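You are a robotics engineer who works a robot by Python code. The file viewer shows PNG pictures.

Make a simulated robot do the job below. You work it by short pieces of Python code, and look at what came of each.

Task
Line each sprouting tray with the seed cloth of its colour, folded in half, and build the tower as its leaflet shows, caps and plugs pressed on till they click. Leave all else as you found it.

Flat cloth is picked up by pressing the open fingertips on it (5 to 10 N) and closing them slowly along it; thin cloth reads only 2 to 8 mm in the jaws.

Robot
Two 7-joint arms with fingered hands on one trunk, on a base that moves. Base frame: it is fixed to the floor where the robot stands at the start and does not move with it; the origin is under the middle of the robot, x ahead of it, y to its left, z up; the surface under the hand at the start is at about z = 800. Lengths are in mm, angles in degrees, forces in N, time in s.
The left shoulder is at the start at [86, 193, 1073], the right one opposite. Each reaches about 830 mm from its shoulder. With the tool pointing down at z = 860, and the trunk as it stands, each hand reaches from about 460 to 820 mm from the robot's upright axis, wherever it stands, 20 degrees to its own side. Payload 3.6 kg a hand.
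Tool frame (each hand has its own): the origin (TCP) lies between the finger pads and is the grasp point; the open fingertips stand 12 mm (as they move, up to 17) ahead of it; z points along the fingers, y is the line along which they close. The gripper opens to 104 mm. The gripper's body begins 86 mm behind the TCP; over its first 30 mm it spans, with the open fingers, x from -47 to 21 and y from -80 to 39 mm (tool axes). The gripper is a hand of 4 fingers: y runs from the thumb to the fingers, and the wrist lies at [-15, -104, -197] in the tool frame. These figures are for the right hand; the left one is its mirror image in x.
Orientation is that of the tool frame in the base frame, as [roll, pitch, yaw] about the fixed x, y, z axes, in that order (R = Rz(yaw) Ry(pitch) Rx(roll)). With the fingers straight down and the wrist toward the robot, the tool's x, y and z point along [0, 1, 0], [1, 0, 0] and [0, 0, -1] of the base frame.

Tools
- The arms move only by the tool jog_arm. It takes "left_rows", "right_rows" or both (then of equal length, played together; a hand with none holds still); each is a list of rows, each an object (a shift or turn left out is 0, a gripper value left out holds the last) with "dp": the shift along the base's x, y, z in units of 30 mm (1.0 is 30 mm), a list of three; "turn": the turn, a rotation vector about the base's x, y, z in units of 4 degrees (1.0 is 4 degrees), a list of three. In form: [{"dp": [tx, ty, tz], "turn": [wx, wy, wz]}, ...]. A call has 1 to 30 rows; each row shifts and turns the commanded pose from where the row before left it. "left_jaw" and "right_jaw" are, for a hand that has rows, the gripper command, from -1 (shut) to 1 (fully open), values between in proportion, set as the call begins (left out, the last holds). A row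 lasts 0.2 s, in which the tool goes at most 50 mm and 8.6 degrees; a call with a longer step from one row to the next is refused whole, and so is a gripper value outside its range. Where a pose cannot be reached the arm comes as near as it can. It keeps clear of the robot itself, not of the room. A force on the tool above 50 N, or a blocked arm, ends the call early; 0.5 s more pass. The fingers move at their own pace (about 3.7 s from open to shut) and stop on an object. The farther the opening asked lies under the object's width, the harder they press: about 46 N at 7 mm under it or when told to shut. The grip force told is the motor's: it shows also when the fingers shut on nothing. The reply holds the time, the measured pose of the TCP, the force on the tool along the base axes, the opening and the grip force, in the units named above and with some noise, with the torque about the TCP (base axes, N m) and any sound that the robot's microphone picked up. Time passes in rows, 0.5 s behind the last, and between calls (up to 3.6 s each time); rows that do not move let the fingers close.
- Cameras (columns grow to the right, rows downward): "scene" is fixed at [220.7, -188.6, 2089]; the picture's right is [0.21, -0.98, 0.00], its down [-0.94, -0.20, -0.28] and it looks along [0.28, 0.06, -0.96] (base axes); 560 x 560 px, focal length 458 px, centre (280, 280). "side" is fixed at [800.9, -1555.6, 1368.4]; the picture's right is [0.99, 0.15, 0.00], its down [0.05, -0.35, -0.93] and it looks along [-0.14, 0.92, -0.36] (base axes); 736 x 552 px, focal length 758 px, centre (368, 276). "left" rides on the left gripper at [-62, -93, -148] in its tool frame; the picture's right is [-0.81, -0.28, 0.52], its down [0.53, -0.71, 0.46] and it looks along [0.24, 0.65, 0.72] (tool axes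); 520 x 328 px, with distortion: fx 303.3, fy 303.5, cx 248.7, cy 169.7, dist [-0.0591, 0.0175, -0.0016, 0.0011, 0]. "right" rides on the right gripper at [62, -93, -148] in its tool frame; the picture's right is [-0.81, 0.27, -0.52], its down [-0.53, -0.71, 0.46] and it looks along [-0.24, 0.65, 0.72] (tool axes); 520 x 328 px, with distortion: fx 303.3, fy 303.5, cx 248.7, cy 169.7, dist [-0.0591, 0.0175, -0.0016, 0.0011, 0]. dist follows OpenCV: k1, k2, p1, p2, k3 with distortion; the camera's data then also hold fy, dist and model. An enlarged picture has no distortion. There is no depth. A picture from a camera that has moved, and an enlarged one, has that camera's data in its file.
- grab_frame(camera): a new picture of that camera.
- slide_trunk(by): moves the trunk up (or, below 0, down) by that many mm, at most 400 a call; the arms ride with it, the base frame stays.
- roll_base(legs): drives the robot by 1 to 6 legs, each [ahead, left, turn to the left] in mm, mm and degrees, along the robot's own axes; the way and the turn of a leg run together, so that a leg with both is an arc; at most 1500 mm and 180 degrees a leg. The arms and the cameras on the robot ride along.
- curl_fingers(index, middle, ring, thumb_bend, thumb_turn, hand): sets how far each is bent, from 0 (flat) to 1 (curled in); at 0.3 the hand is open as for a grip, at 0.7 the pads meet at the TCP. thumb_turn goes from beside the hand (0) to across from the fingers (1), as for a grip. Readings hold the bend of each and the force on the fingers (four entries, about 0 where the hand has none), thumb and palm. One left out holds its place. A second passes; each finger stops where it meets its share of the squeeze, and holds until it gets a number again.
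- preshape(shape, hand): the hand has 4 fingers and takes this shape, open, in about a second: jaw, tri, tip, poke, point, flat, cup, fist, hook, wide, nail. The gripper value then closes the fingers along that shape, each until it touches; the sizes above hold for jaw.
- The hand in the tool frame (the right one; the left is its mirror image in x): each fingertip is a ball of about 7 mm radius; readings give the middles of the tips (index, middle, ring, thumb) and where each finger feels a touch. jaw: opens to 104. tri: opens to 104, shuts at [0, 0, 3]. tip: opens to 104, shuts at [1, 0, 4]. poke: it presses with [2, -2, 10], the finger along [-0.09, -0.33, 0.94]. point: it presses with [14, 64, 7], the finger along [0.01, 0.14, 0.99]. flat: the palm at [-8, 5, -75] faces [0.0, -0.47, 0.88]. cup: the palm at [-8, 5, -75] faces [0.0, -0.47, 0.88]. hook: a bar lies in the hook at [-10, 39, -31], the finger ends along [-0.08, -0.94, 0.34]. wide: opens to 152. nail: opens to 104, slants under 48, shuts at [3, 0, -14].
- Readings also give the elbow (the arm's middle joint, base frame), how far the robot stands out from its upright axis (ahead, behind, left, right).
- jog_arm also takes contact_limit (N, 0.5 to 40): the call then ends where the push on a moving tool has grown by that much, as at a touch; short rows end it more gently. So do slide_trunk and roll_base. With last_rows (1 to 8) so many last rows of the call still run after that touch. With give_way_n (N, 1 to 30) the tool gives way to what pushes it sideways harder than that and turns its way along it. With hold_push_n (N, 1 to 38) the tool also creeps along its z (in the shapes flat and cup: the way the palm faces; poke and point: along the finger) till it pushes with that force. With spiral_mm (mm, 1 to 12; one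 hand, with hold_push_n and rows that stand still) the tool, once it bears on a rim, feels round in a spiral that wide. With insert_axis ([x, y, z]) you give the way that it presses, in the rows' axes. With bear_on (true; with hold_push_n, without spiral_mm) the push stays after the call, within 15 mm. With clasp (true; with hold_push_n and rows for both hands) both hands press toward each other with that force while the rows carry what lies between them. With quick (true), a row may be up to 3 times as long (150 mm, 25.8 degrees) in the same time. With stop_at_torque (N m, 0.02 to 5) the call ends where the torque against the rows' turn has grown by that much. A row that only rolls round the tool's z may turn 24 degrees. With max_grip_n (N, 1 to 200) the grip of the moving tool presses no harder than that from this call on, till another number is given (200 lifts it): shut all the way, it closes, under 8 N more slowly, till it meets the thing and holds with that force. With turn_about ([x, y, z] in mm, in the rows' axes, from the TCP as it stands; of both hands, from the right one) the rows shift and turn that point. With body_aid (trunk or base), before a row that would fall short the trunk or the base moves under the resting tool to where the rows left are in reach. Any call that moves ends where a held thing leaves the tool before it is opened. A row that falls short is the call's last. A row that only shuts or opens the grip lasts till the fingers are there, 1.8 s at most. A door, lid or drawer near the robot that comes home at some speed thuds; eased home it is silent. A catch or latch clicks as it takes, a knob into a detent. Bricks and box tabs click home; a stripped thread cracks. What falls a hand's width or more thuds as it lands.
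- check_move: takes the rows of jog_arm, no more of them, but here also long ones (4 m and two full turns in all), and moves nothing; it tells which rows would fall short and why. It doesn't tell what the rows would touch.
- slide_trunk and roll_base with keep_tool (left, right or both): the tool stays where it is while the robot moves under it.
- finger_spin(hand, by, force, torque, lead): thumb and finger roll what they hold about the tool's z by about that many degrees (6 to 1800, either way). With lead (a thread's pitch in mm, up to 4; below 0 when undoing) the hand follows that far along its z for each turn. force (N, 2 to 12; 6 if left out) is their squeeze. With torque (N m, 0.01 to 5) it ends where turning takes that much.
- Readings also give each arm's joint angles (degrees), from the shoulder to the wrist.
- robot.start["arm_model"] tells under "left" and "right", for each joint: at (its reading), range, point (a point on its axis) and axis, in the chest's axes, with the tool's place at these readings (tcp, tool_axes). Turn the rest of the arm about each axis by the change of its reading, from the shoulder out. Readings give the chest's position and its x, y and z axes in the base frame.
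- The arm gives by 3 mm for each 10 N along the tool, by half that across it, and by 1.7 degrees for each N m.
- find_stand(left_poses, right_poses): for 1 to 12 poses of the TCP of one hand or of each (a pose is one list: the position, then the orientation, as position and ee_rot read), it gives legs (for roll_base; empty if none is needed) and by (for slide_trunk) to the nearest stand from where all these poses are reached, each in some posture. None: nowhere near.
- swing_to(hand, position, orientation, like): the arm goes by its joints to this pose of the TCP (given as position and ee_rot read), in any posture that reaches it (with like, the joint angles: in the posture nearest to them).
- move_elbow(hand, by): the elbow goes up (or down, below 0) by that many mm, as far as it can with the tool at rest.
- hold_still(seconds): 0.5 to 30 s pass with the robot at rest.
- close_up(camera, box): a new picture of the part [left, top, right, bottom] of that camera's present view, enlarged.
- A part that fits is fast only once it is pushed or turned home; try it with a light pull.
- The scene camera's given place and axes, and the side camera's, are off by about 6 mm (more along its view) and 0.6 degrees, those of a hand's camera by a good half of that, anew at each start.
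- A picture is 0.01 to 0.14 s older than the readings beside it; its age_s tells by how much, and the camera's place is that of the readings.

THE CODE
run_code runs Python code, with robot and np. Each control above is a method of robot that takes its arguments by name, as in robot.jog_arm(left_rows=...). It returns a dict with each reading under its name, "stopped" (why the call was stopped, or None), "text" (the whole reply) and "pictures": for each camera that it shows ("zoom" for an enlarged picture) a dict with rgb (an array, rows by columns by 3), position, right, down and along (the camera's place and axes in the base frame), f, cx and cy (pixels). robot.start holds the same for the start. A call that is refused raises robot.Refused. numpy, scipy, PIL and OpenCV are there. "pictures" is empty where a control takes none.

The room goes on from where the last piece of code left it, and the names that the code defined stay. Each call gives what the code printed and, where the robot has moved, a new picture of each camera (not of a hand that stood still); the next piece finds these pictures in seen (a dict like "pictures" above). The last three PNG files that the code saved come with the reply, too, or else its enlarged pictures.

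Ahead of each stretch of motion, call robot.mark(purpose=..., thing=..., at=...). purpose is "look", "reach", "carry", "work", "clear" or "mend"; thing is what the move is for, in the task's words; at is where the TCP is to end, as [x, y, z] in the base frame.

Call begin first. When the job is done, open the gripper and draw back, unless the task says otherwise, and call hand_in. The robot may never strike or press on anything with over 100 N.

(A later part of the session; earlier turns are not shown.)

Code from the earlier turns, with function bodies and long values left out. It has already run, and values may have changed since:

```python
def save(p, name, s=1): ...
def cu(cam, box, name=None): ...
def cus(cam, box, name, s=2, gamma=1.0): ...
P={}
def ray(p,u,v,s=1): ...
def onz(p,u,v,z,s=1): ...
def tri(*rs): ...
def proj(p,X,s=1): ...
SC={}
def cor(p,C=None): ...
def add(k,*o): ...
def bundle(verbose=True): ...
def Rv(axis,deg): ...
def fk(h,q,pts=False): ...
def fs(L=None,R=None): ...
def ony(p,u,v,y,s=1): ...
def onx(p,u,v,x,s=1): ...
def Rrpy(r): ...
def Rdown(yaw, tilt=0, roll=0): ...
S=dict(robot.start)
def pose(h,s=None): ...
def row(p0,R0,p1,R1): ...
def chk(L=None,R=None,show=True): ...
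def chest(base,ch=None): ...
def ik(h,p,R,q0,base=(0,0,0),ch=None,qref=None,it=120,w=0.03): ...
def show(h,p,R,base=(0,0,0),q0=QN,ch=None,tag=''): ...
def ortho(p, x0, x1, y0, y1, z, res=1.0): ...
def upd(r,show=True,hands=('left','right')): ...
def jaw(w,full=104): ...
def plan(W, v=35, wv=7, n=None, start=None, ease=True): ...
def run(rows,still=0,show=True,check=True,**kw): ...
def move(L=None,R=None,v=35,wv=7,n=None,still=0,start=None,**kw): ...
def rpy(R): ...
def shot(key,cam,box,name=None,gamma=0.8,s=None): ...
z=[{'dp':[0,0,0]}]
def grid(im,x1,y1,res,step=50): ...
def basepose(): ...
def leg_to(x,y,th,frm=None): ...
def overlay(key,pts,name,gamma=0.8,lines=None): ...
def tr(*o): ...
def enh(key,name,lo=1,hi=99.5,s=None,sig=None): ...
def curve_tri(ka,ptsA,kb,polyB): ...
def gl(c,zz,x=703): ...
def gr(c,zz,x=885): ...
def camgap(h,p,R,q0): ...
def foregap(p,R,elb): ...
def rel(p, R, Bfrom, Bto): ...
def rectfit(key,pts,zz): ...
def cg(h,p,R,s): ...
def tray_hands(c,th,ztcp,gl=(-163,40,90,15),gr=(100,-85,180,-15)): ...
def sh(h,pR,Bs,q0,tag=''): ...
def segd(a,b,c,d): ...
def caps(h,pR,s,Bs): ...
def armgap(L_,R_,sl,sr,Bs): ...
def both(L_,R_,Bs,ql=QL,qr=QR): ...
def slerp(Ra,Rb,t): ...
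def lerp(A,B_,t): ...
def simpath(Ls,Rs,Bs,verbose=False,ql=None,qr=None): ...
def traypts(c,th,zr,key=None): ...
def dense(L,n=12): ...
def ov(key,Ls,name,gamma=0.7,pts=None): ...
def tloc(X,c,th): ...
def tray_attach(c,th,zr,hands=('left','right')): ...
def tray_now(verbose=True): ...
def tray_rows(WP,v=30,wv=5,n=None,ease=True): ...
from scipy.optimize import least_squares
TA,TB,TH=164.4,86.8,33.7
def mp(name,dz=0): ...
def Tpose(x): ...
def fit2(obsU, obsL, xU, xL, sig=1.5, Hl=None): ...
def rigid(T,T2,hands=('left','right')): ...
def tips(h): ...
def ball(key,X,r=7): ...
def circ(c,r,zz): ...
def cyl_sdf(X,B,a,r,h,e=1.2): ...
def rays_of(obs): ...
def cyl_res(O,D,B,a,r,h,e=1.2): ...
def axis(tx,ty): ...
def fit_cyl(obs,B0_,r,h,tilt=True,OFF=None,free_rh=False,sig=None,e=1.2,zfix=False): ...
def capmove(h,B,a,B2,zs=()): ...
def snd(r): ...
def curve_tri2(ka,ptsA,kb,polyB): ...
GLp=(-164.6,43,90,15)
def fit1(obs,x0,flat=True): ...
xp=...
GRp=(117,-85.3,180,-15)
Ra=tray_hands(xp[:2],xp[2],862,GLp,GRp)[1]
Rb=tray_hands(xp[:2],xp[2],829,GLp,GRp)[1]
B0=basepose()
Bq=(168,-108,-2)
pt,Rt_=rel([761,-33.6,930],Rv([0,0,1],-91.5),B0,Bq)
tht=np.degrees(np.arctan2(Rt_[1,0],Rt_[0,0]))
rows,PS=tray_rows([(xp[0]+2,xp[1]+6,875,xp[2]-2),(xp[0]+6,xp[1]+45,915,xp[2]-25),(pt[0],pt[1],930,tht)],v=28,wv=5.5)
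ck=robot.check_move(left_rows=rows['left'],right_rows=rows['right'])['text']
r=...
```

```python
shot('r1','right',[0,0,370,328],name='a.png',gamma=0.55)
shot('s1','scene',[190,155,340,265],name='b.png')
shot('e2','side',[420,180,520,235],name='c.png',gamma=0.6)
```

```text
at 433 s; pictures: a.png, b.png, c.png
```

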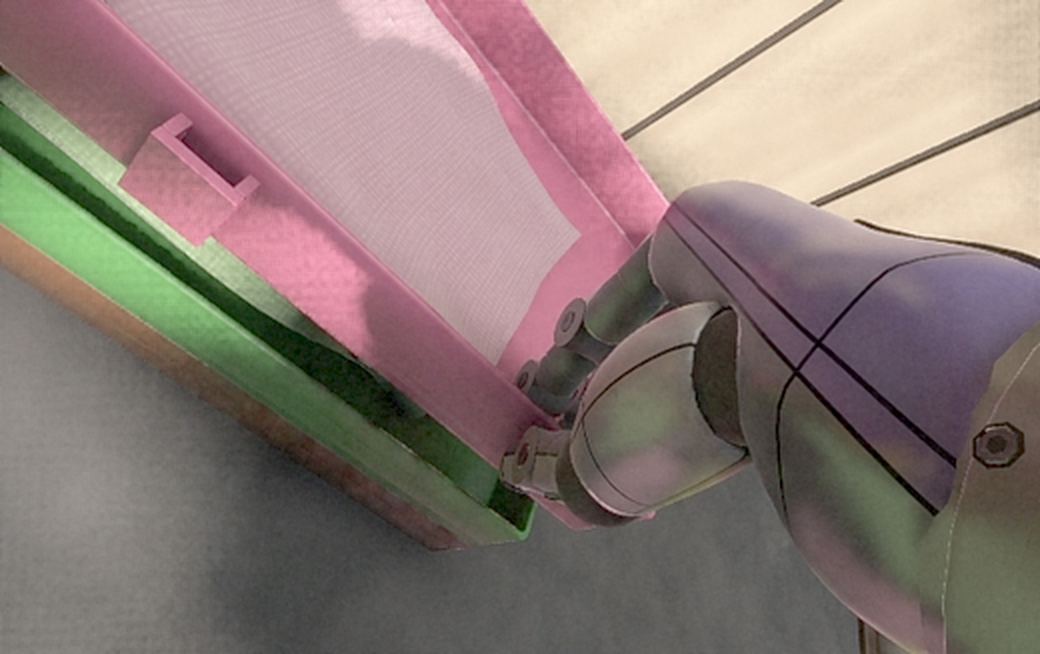

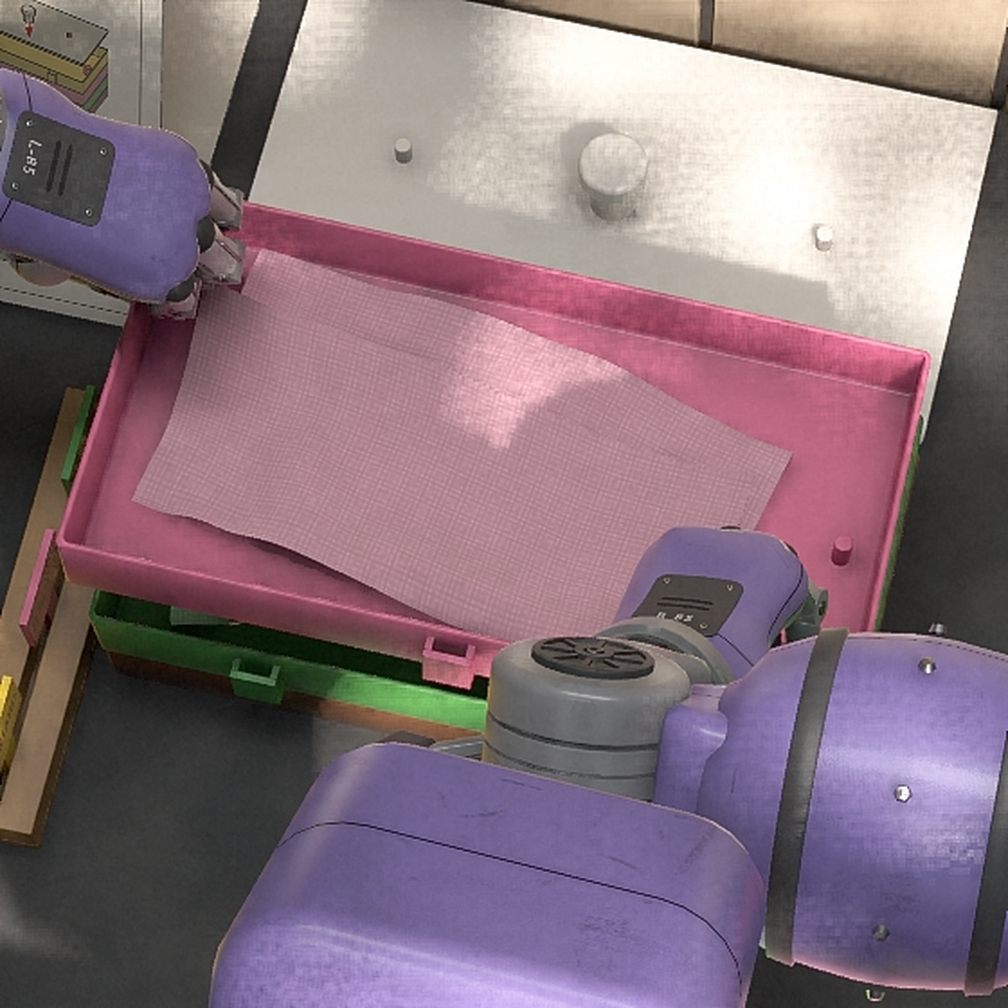

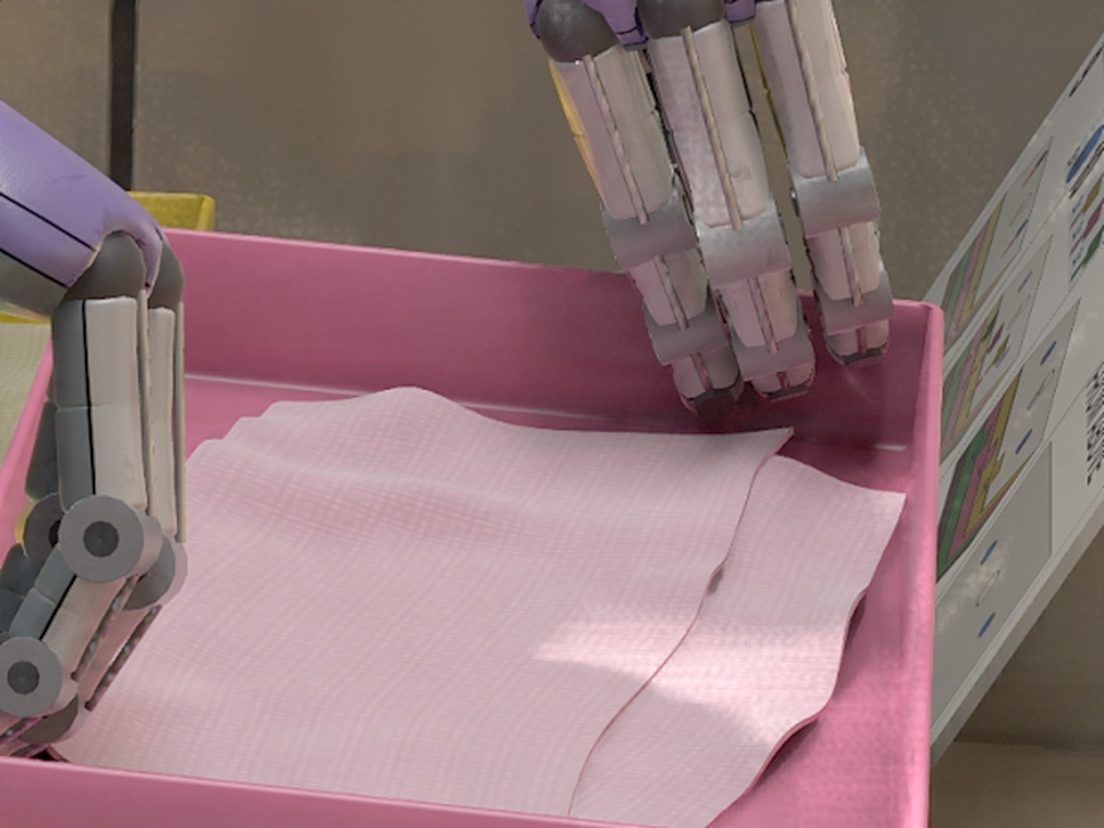

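```python
oU=[('e1',106,166,mp('FR')),('e1',1042,271,mp('RR')),('e1',95,333,mp('FR',TH)),('e1',1021,437,mp('RR',TH)),('e2',944,306,mp('RL')),
    ('s1',55,544,mp('FL')),('s1',931,352,mp('RR')),
    ('l2',838,77,mp('FL')),('l2',896,166,mp('FL',TH)),('l2',252,110,mp('RR')),('l2',492,524,(mp('FL',TH),mp('RL',TH))),
    ('r1',655,518,mp('FR')),('r1',575,530,mp('FR',TH)),('r1',0,68,(mp('FL',TH),mp('FR',TH))),('r1',490,466,(mp('FL',TH),mp('FR',TH))),('r1',523,0,(mp('RL'),mp('RR')))]
oL=[('e1',92,487,mp('FR')),('e1',1016,541,mp('RR')),('s1',88,616,mp('FL')),('l2',925,243,mp('FL')),('l2',471,583,mp('RL')),('r1',528,540,mp('FR')),
    ('gref',166,202,mp('RL')),('gref',921,360,mp('RR')),('gref',841,740,mp('FR')),('gref',57,569,mp('FL'))]
x=fit2(oU,oL,[762,-31,928,-91,0,0],[761,-33,863.2,-91.4])
```

```text
upper [762.42 -30.47 926.5  -91.18   1.72   3.25] lower [761.33 -33.   -91.42] cams {'left': [-2.1, -1.2, -4.5], 'right': [0.4, 0.4, -1.1], 'scene': [0.3, -0.3, -0.9], 'side': [0.8, 1.1, -2.2]}
res [0.7 1.  0.4 0.6 0.5 0.1 0.1 0.2 0.5 1.5 0.8 0.7 0.6 1.3 1.3 0.1 0.3 0.3 0.6 0.4 0.5 0.8 0.5 0.4 1.6 0.1]
at 433 s; pictures: none, as the robot has not moved
```

```python
T=Tpose(x[:6]); xb=x[6:9].copy()
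Wa=rigid(T,Tpose([xb[0],xb[1],919,xb[2],-0.2,-0.4])); Wb=rigid(T,Tpose([xb[0],xb[1],908.5,xb[2],-0.2,-0.4]))
r=move(L=[Wa['left'],Wb['left']],R=[Wa['right'],Wb['right']],v=9,wv=2,still=1)
shot('e1','side',[400,230,510,305],name='a.png',gamma=0.55)
shot('l2','left',[250,0,520,300],name='b.png',gamma=0.5)
shot('r1','right',[0,0,370,328],name='c.png',gamma=0.55)
```

```text
left [810.2 127.1 897.5] [178.2 -19.   -1.5] F [ 0.8  0.2 -1. ] T [0.05, 0.07, -0.18] w 0.0 g 25.2 ff [7.0, 11.2, 4.1, 0.0, 22.4, 0.0] q [123, 52, -87, 69, 124, -66, -86] elb [483.1, 305.0, 1075.0]
right [ 673.5 -148.2  897.9] [176.1  16.9  87.5] F [-1.3  0.4 -0.3] T [-0.03, -0.01, 0.18] w 0.0 g 24.7 ff [12.7, 9.0, 4.3, 0.0, 25.9, 0.0] q [133, 20, -97, 116, 56, -101, 88] elb [545.0, -390.0, 1119.0]
t 434.8 base [167.3, -103.3, -1.7] chest [237.9, -108.0, 1086.9] stopped None
  >> left_touch [[-6.4, 0.9, 3.9], [6.9, 0.6, 2.6], [28.5, 0.5, 0.3], [-0.6, -2.5, 2.1]]
  >> right_touch [[1.8, 1.8, 4.3], [-11.4, 1.1, 5.1], [-27.2, 1.9, -0.1], [0.3, -1.4, 2.7]]
  >> left joints allow a turn about the tool's z of [100.0, -50.0]
  >> right joints allow a turn about the tool's z of [110.0, -230.0]
  >> stops so far 2
at 435 s; pictures: scene, right, left, side, a.png, b.png, c.png
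```

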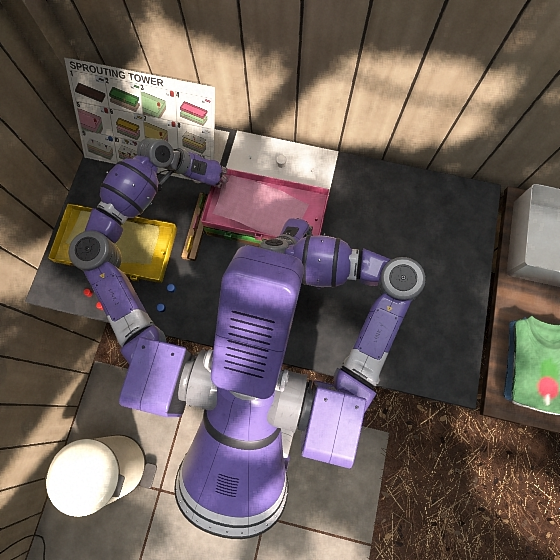

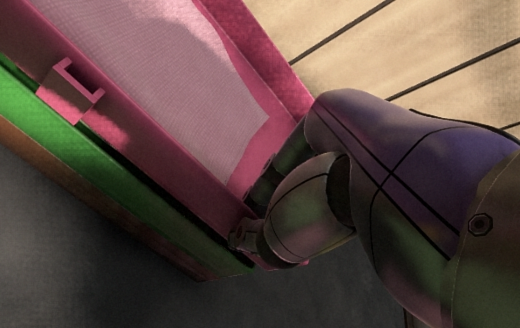

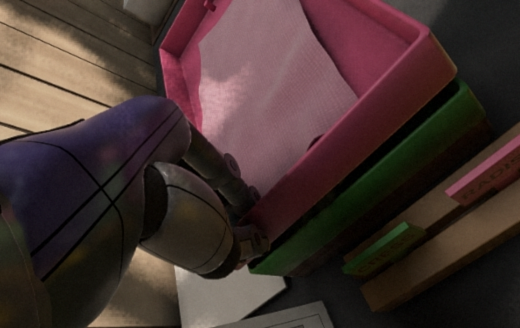

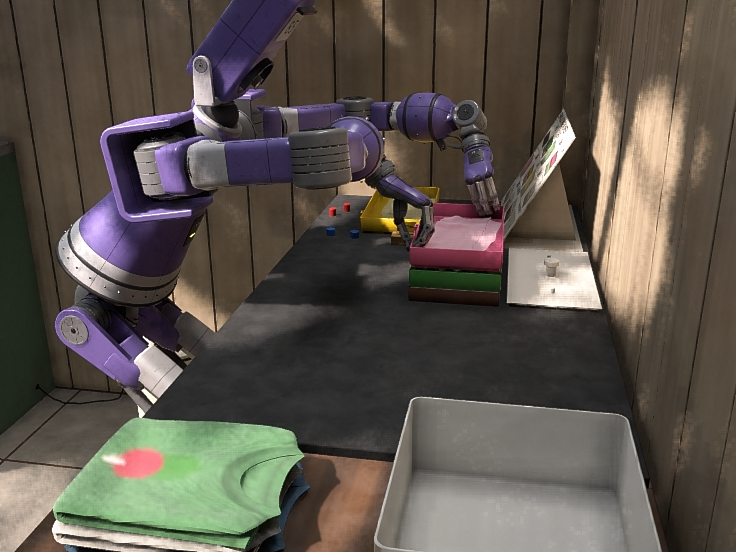

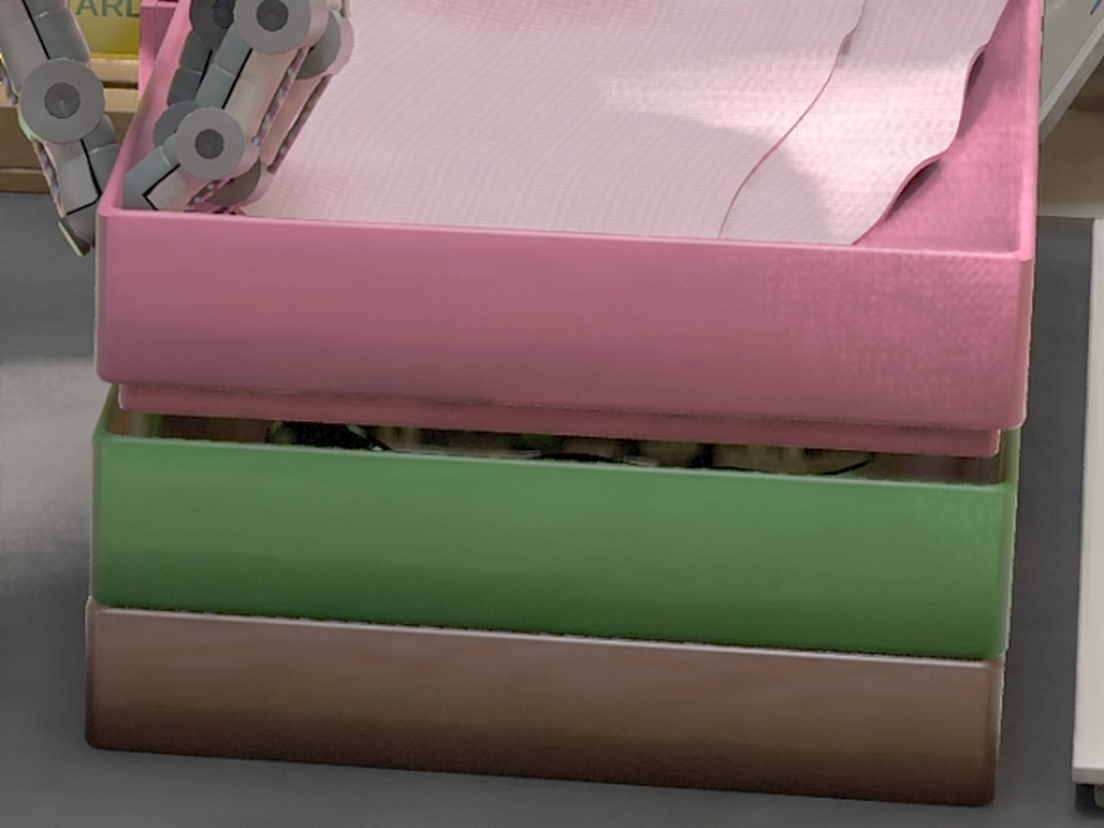

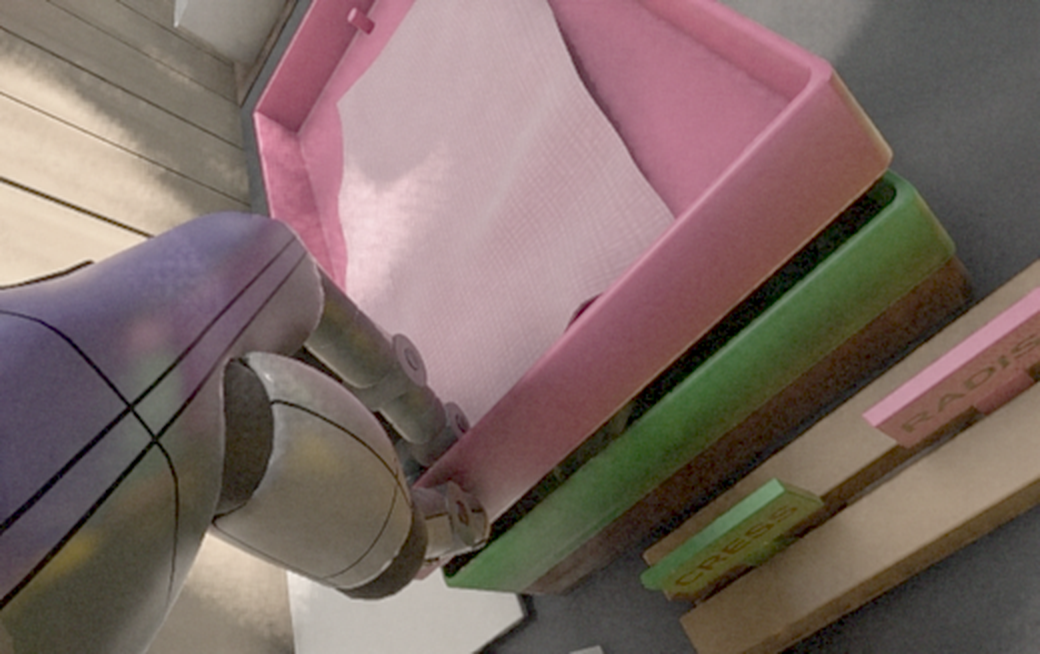

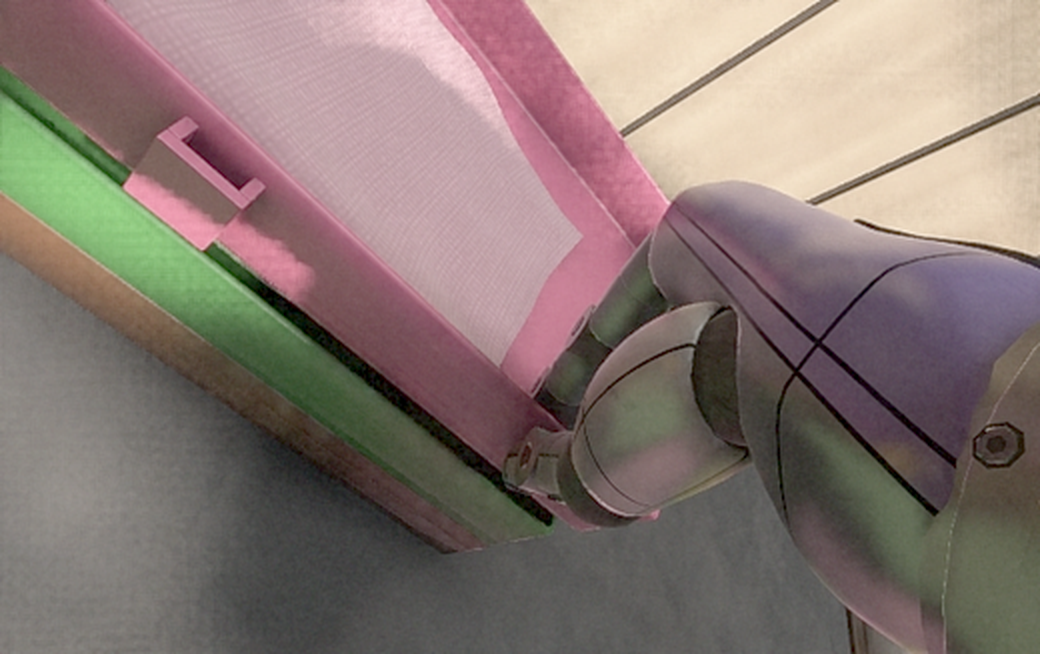

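```python
oU=[('e1',98,213,mp('FR')),('e1',1033,263,mp('RR')),('e1',95,381,mp('FR',TH)),('e1',1024,431,mp('RR',TH)),
    ('l2',837,69,mp('FL')),('l2',896,160,mp('FL',TH)),('l2',252,111,mp('RR')),('l2',492,520,(mp('FL',TH),mp('RL',TH))),
    ('r1',660,519,mp('FR')),('r1',579,531,mp('FR',TH)),('r1',0,66,(mp('FL',TH),mp('FR',TH))),('r1',492,466,(mp('FL',TH),mp('FR',TH))),('r1',525,0,(mp('RL'),mp('RR')))]
oL=[('e1',92,437,mp('FR')),('e1',1016,491,mp('RR')),('l2',918,189,mp('FL')),('l2',443,586,mp('RL')),('r1',556,534,mp('FR')),('r1',0,102,(mp('FL'),mp('FR'))),
    ('gref',166,202,mp('RL')),('gref',921,360,mp('RR')),('gref',841,740,mp('FR')),('gref',57,569,mp('FL'))]
x=fit2(oU,oL,[762,-31,908,-91,0,0],[761,-33,863.2,-91.4])
def seat(x,zs):
    xb=x[6:9]; off=np.array([xb[0]-x[0],xb[1]-x[1]]); print('off',off,'dth',xb[2]-x[3])
    if np.abs(off).max()>3 or abs(xb[2]-x[3])>0.8: return None
    T=Tpose(x[:6]); W=[rigid(T,Tpose([xb[0],xb[1],zz,xb[2],0,0])) for zz in (x[2]-2,zs-3)]
    rows=plan({h:[w[h] for w in W] for h in ('left','right')},v=2.2,wv=1,ease=False)
    return run(rows,contact_limit=5)
r=seat(x,863.2+TH)
shot('e1','side',[400,230,510,305],name='a.png',gamma=0.55)
shot('l2','left',[250,0,520,300],name='b.png',gamma=0.5)
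shot('r1','right',[0,0,370,328],name='c.png',gamma=0.55)
```

```text
upper [760.64 -33.35 907.78 -91.08  -0.57  -0.26] lower [760.9  -32.34 -91.37] cams {'left': [-2.4, -0.5, -4.9], 'right': [1.0, -0.3, -2.4], 'scene': [0.0, 0.4, -0.9], 'side': [0.7, 0.5, -1.5]}
res [0.3 0.9 0.5 0.4 0.3 0.4 0.8 0.1 0.6 0.8 0.5 1.2 0.3 0.4 0.5 1.2 0.6 1.6 1.  0.4 0.4 1.5 0.4]
off [0.26 1.  ] dth -0.2854552706683364
left [811.2 128.1 887.9] [178.7 -18.8  -1.9] F [ 1.9  2.2 -1.2] T [0.05, 0.1, -0.16] w 0.0 g 24.8 ff [9.4, 6.5, 3.9, 0.0, 21.9, 0.1] q [122, 52, -87, 69, 123, -66, -87] elb [484.0, 304.0, 1071.0]
right [ 672.6 -147.   887.2] [176.4  16.4  87. ] F [-2.  -1.2  1.9] T [-0.11, -0.06, 0.12] w 0.0 g 24.8 ff [12.9, 7.3, 4.6, 0.0, 25.5, 0.0] q [131, 20, -98, 116, 55, -101, 89] elb [546.0, -389.0, 1111.0]
t 437.0 base [167.3, -103.3, -1.7] chest [237.7, -107.9, 1086.9] stopped stopped in row 8 (right hand): the force on the tool changed by as much as was asked; the commanded pose now lies on the row's line, as far along as the tool got
  >> left_touch [[-8.2, 0.5, 4.2], [11.5, 0.7, 4.2], [28.1, 0.8, 0.4], [-0.7, -1.6, 3.3]]
  >> right_touch [[7.3, 1.0, 4.2], [-12.0, 1.7, 3.2], [-28.0, 1.7, -0.1], [0.4, -2.5, 3.2]]
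  >> left joints allow a turn about the tool's z of [100.0, -50.0]
  >> right joints allow a turn about the tool's z of [110.0, -230.0]
  >> stops so far 2
  >> stopped in row 8 (right hand) the force on the tool changed by as much as was asked; the commanded pose now lies on the row's line, as far along as the tool got
at 437 s; pictures: scene, right, left, side, a.png, b.png, c.png
```

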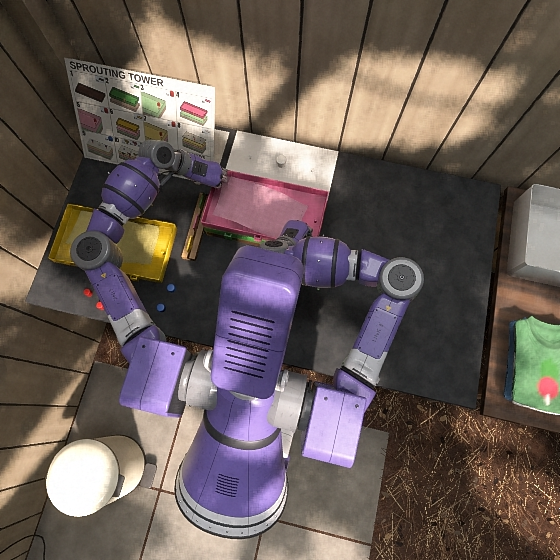

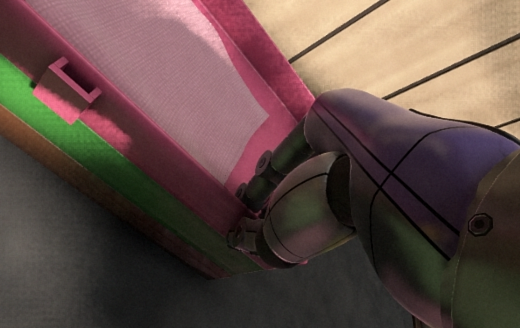

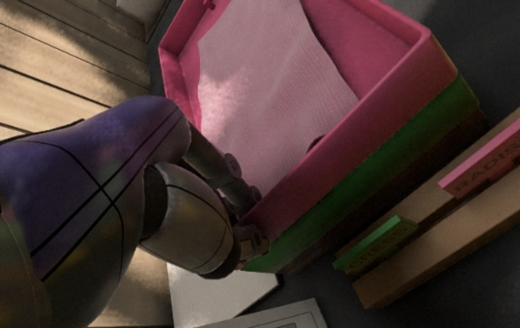

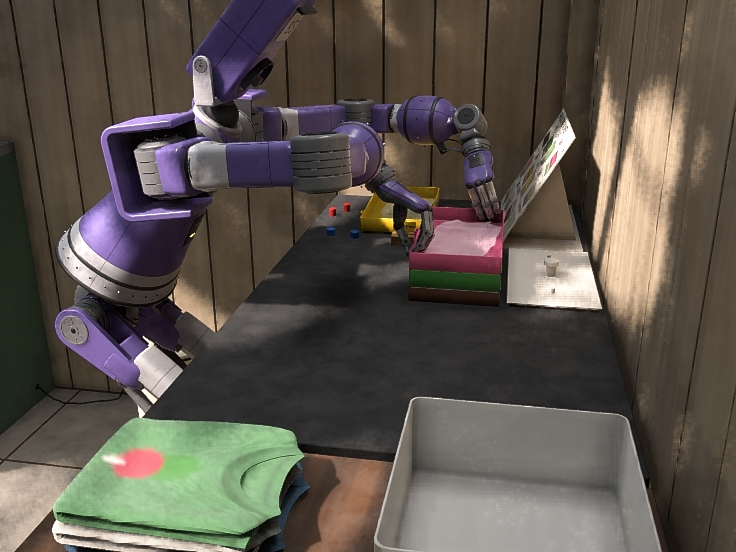

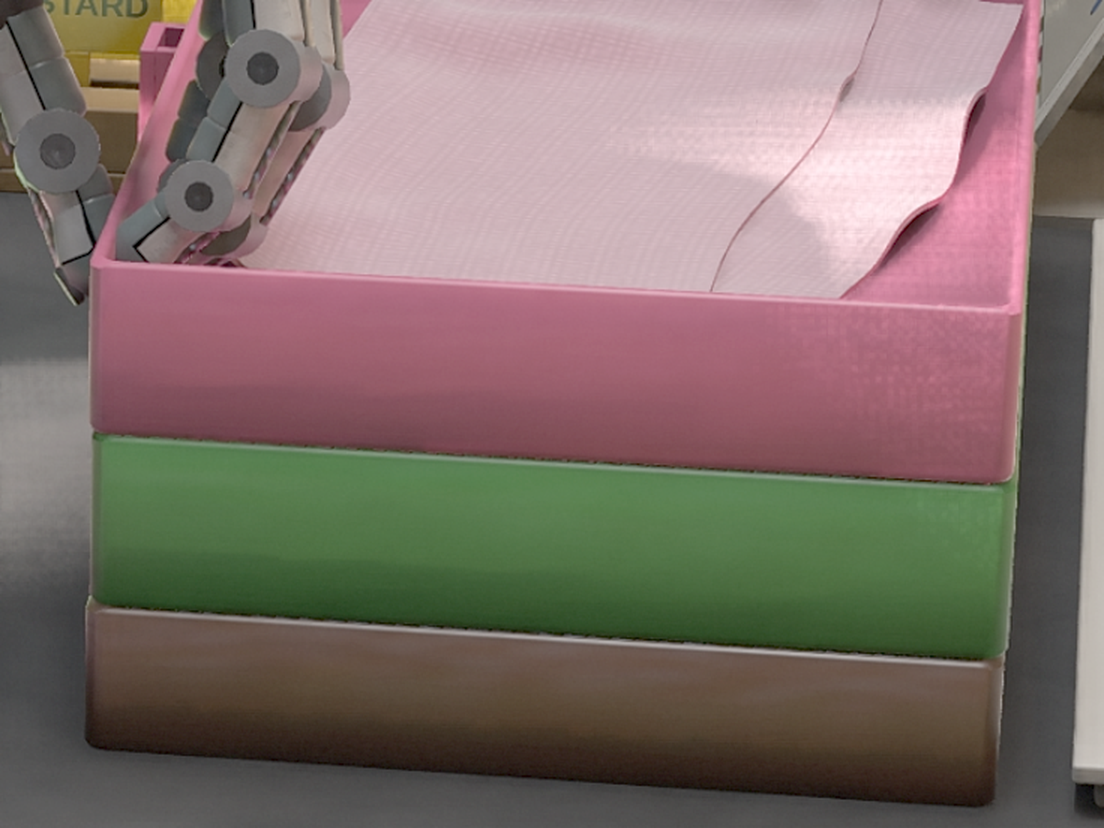

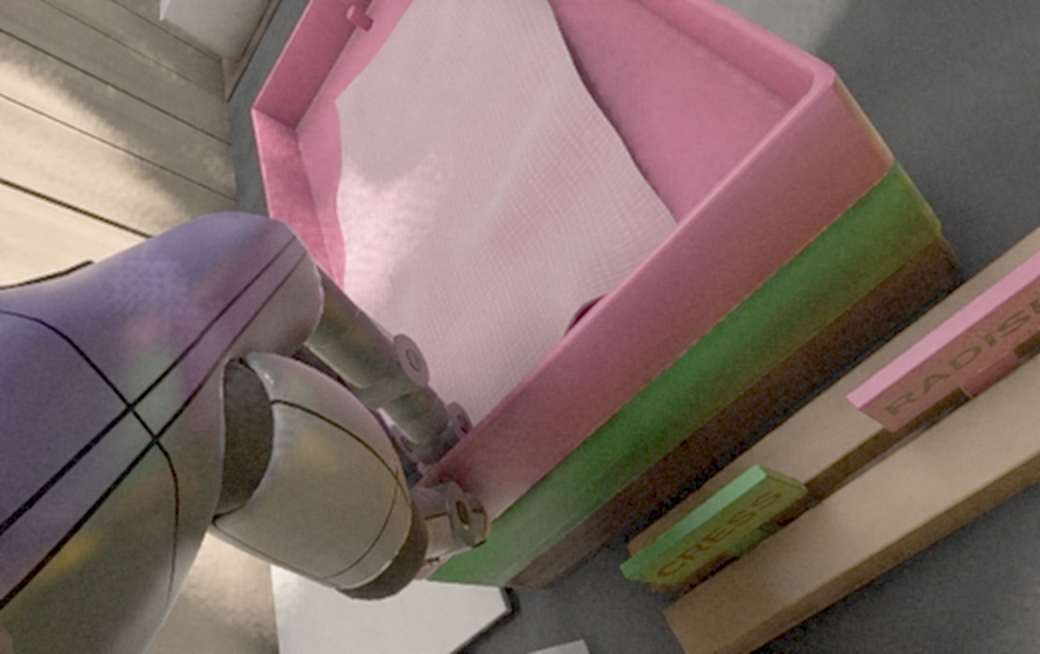

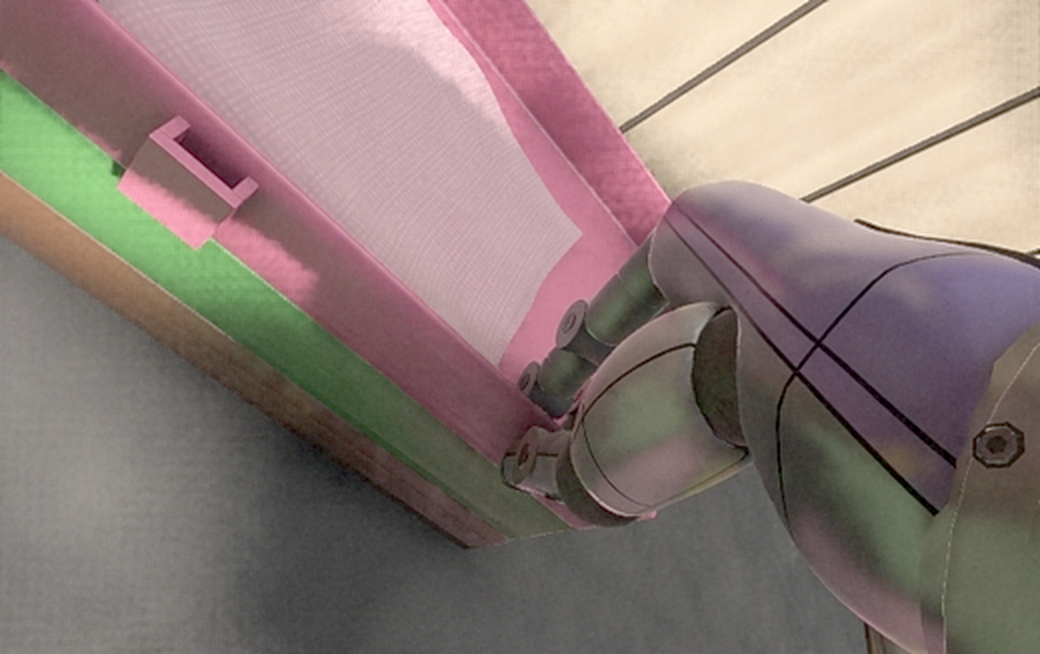

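```python
robot.mark(purpose='clear',thing='pink sprouting tray',at=[811,128,940])
up=z*3+[{'dp':[0,0,10/30]},{'dp':[0,0,20/30]},{'dp':[0,0,20/30]}]
r=upd(robot.jog_arm(left_rows=up,right_rows=up,left_jaw=jaw(14),right_jaw=jaw(16)),False)
print(S['left_wrist_force'],S['right_wrist_force'],r['stopped'])
l0,r0=pose('left'),pose('right')
capB=np.array([405.4,373.0]); Rc=Rdown(25)
Lg=(np.array([capB[0]+2.5,capB[1]+1.5,868.]),Rc); Rpark=(np.array([640,-390,940.]),Rdown(90))
Ls=[(np.array([700,190,940.]),slerp(l0[1],Rc,0.35)),(np.array([490,320,900.]),slerp(l0[1],Rc,0.85)),Lg]
Rs=[lerp(r0,Rpark,0.3),lerp(r0,Rpark,0.8),Rpark]
robot.mark(purpose='reach',thing='red cap',at=[*capB,816])
r=move(L=Ls,R=Rs,v=42,wv=8,left_jaw=jaw(90))
r=upd(robot.preshape(shape='tip',hand='left'),False)
shot('l1','left',[200,150,380,328],name='b.png',gamma=0.6)
shot('s1','scene',[190,155,340,275],name='a.png')
shot('e1','side',[400,190,520,310],name='c.png',gamma=0.6)
```

```text
[0.6, 0.1, -0.3] [-1.0, 0.6, 0.6] None
left [407.4 374.6 867.8] [179.9   0.4  24.5] F [0.7 0.  0. ] T [0.0, 0.1, -0.06] w 89.8 g 0.1 ff [0.0, 0.0, 0.0, 0.0, 0.0, 0.0] q [128, 125, -94, 105, 124, -87, -84] elb [114.0, 360.0, 1064.0]
right [ 640.3 -390.   940.8] [179.8  -0.1  90. ] F [-0.3  0.4 -0.1] T [-0.06, -0.04, -0.05] w 17.6 g 0.1 ff [0.1, 0.0, 0.1, 0.1, 0.1, 0.0] q [134, 78, -89, 129, 70, -73, 52] elb [328.0, -603.0, 1096.0]
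t 443.0 base [167.3, -103.3, -1.7] chest [237.0, -108.1, 1089.9] stopped None
  >> left joints allow a turn about the tool's z of [120.0, -100.0]
  >> right joints allow a turn about the tool's z of [140.0, -210.0]
  >> stops so far 2
at 444 s; pictures: scene, right, left, side, b.png, a.png, c.png
```

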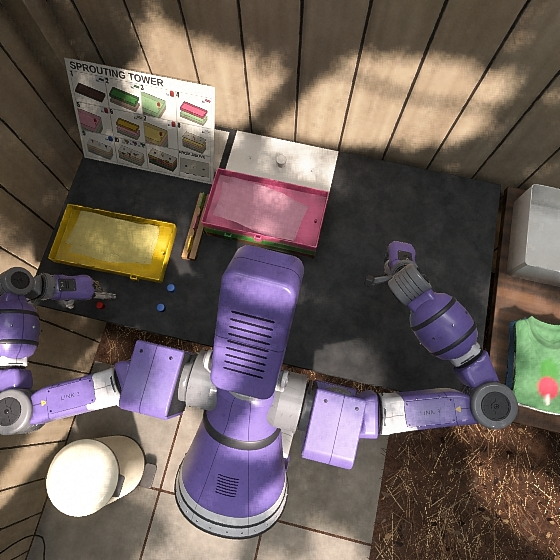

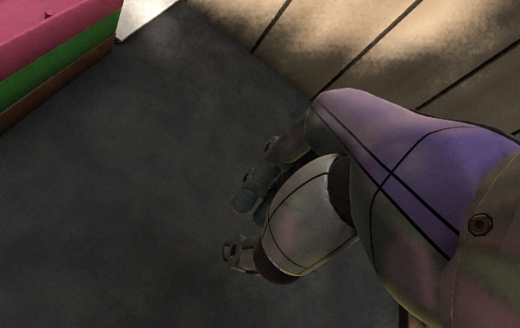

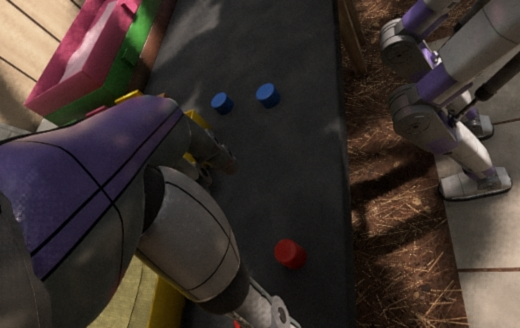

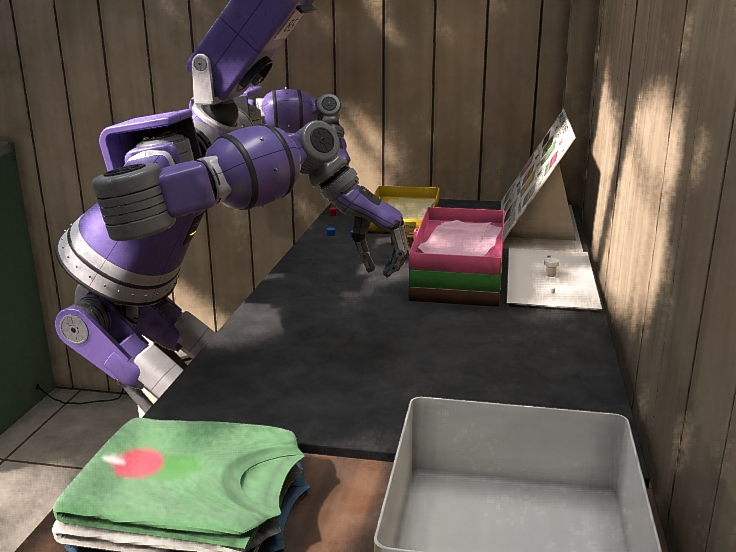

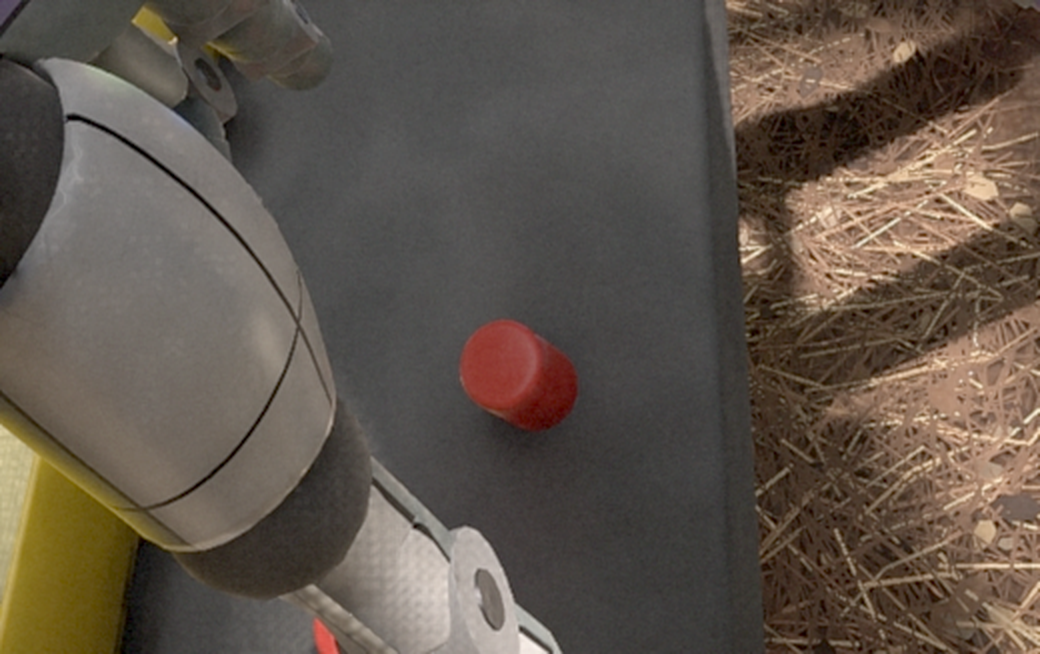

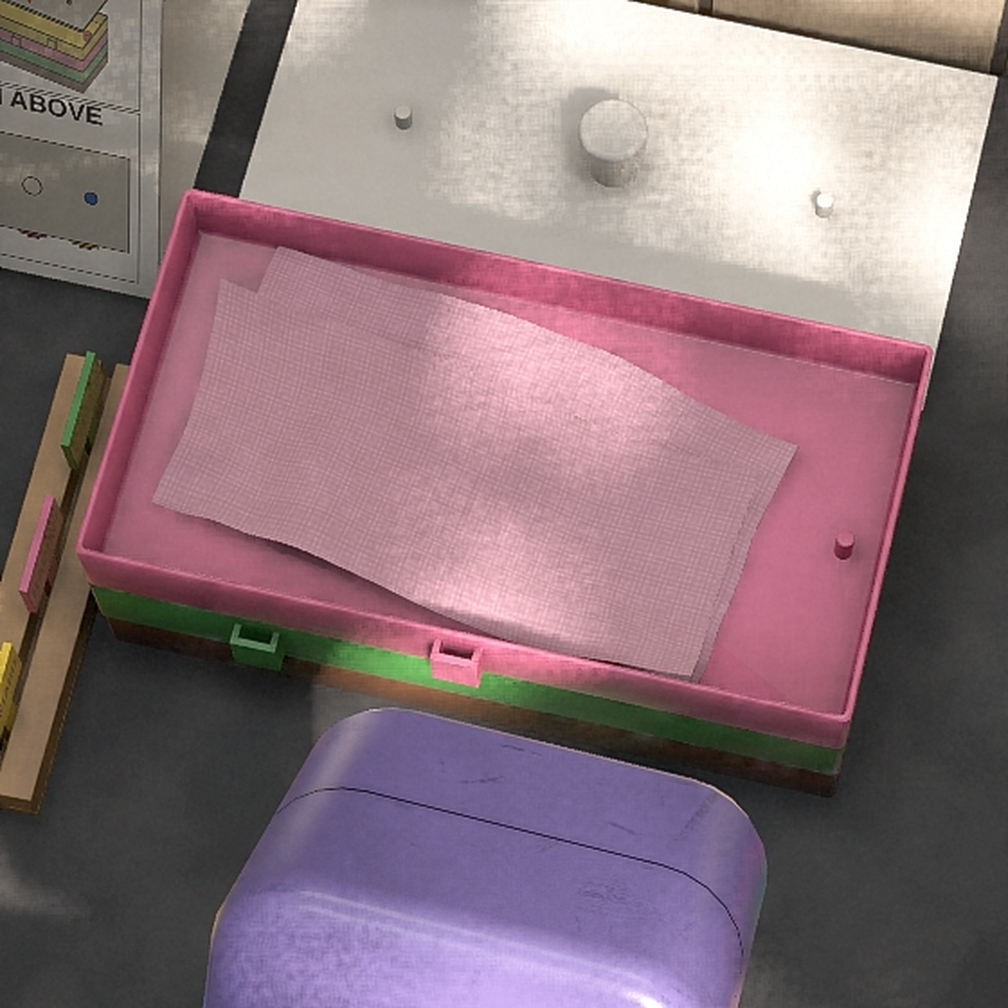

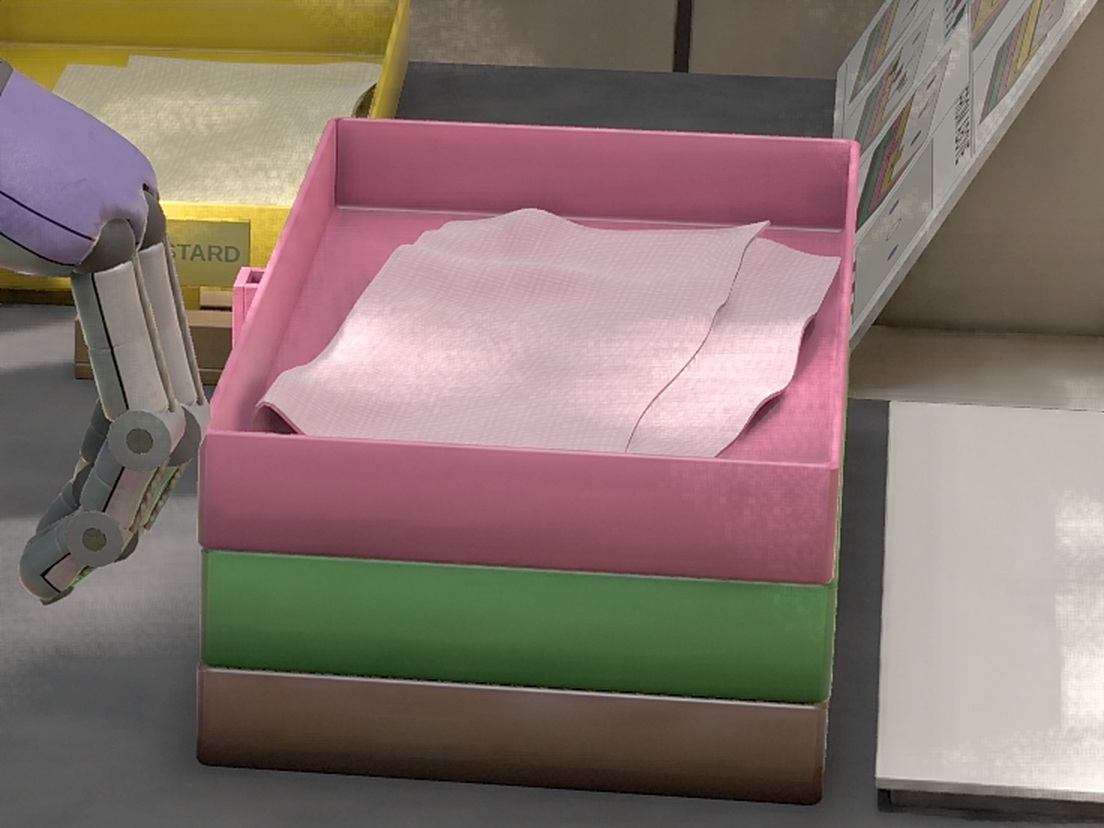

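```python
Xc=onz(cor(P['l1']),499,364,819.1,2); print(Xc)
P['pref']=P['s1']; SC['pref']=1.8
pcen,pang=rectfit('pref',[(187,189),(935,347),(852,722),(77,552)],898.5)
peg=onz(cor(P['pref']),845,539,881.5,1.8); print('peg',peg)
pg=np.array([Xc[0]-0.6,Xc[1]-1.6,816.5])
r=move(L=[([pg[0],pg[1],845],Rc),(pg,Rc)],n=10,left_jaw=jaw(28))
r=upd(robot.jog_arm(left_rows=z*5,left_jaw=-1,max_grip_n=12)); print(S['left_fingertips'])
if S['left_finger forces'][0]>7 and S['left_width']>10:
    Rp=Rdown(88); p0=pose('left')[0]
    Ls=[([p0[0]+2,p0[1]-2,852],Rc),([490,250,925],slerp(Rc,Rp,0.3)),([690,-80,942],slerp(Rc,Rp,0.85)),([peg[0]+1,peg[1]+1,921],Rp)]
    robot.mark(purpose='carry',thing='red cap',at=[peg[0],peg[1],882])
    r=move(L=Ls,v=40,wv=7); print(S['left_fingertips'])
shot('l2','left',[200,160,320,300],name='a.png',gamma=0.5)
shot('cq','side',[430,215,480,265],name='b.png',gamma=0.7)
shot('r1','right',[0,0,160,100],name='c.png')
```

```text
[408.4  375.76 819.1 ]
pref c [760.5 -33.8] len [329.1 173.7 329.4 173.8] ang [-1.63 -1.36 -1.61 -1.46] mean -1.57
[[852.0, 128.5], [842.7, -200.4], [669.0, -196.3], [678.3, 133.0]]
peg [ 755.79 -178.77  881.5 ]
left [407.9 374.3 817. ] [179.9   0.   25.4] F [ 0.7 -0.1 -0.2] T [-0.01, 0.09, -0.06] w 28.5 g 0.1 ff [0.1, 0.0, 0.1, 0.0, 0.0, 0.0] q [129, 126, -103, 105, 122, -80, -89] elb [114.0, 360.0, 1054.0]
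t 446.3 base [167.3, -103.3, -1.7] chest [237.7, -108.1, 1087.1] stopped None
  >> left joints allow a turn about the tool's z of [120.0, -70.0]
  >> stops so far 2
left [407.8 374.4 816.9] [179.9   0.   25.4] F [ 0.7 -0.1 -0.1] T [0.01, 0.09, -0.05] w 13.0 g 12.0 ff [11.4, 0.1, 0.0, 0.0, 11.6, 0.0] q [129, 126, -103, 105, 122, -80, -89] elb [114.0, 360.0, 1054.0]
right [ 640.3 -389.9  940.6] [179.9   0.   89.9] F [-0.3  0.2  0.1] T [-0.04, -0.02, -0.03] w 17.6 g 0.0 ff [0.0, 0.0, 0.0, 0.1, 0.0, 0.0] q [134, 78, -88, 129, 71, -74, 52] elb [329.0, -603.0, 1094.0]
t 448.3 base [167.3, -103.3, -1.7] chest [237.7, -108.0, 1087.1] stopped None
  >> left_mean force [0.6, -0.09, 0.0]
  >> left_touch [[-0.9, 10.0, 2.4], None, None, [1.2, -6.9, 2.1]]
  >> right_mean force [-0.21, 0.23, 0.08]
  >> left joints allow a turn about the tool's z of [120.0, -70.0]
  >> stops so far 2
[[-0.4, 13.9, 4.8], [8.4, -2.4, -56.9], [24.9, -5.0, -63.8], [1.6, -12.0, 2.4]]
left [ 757.  -177.7  921.1] [-180.    0.   88.] F [0.6 0.3 0.1] T [-0.04, 0.09, -0.03] w 13.0 g 12.0 ff [11.4, 0.1, 0.1, 0.0, 11.4, 0.1] q [125, 13, -83, 91, 55, -89, 76] elb [573.0, 116.0, 1081.0]
t 453.3 base [167.3, -103.3, -1.7] chest [238.0, -108.0, 1085.3] stopped None
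  >> left_touch [[-2.2, 10.5, 3.7], None, None, [-0.4, -6.8, 3.0]]
  >> left joints allow a turn about the tool's z of [120.0, -80.0]
  >> stops so far 2
[[-0.4, 13.9, 4.8], [8.1, -1.5, -59.0], [25.6, -4.1, -66.4], [-1.2, -11.9, 3.0]]
at 453 s; pictures: scene, left, side, a.png, b.png, c.png
```

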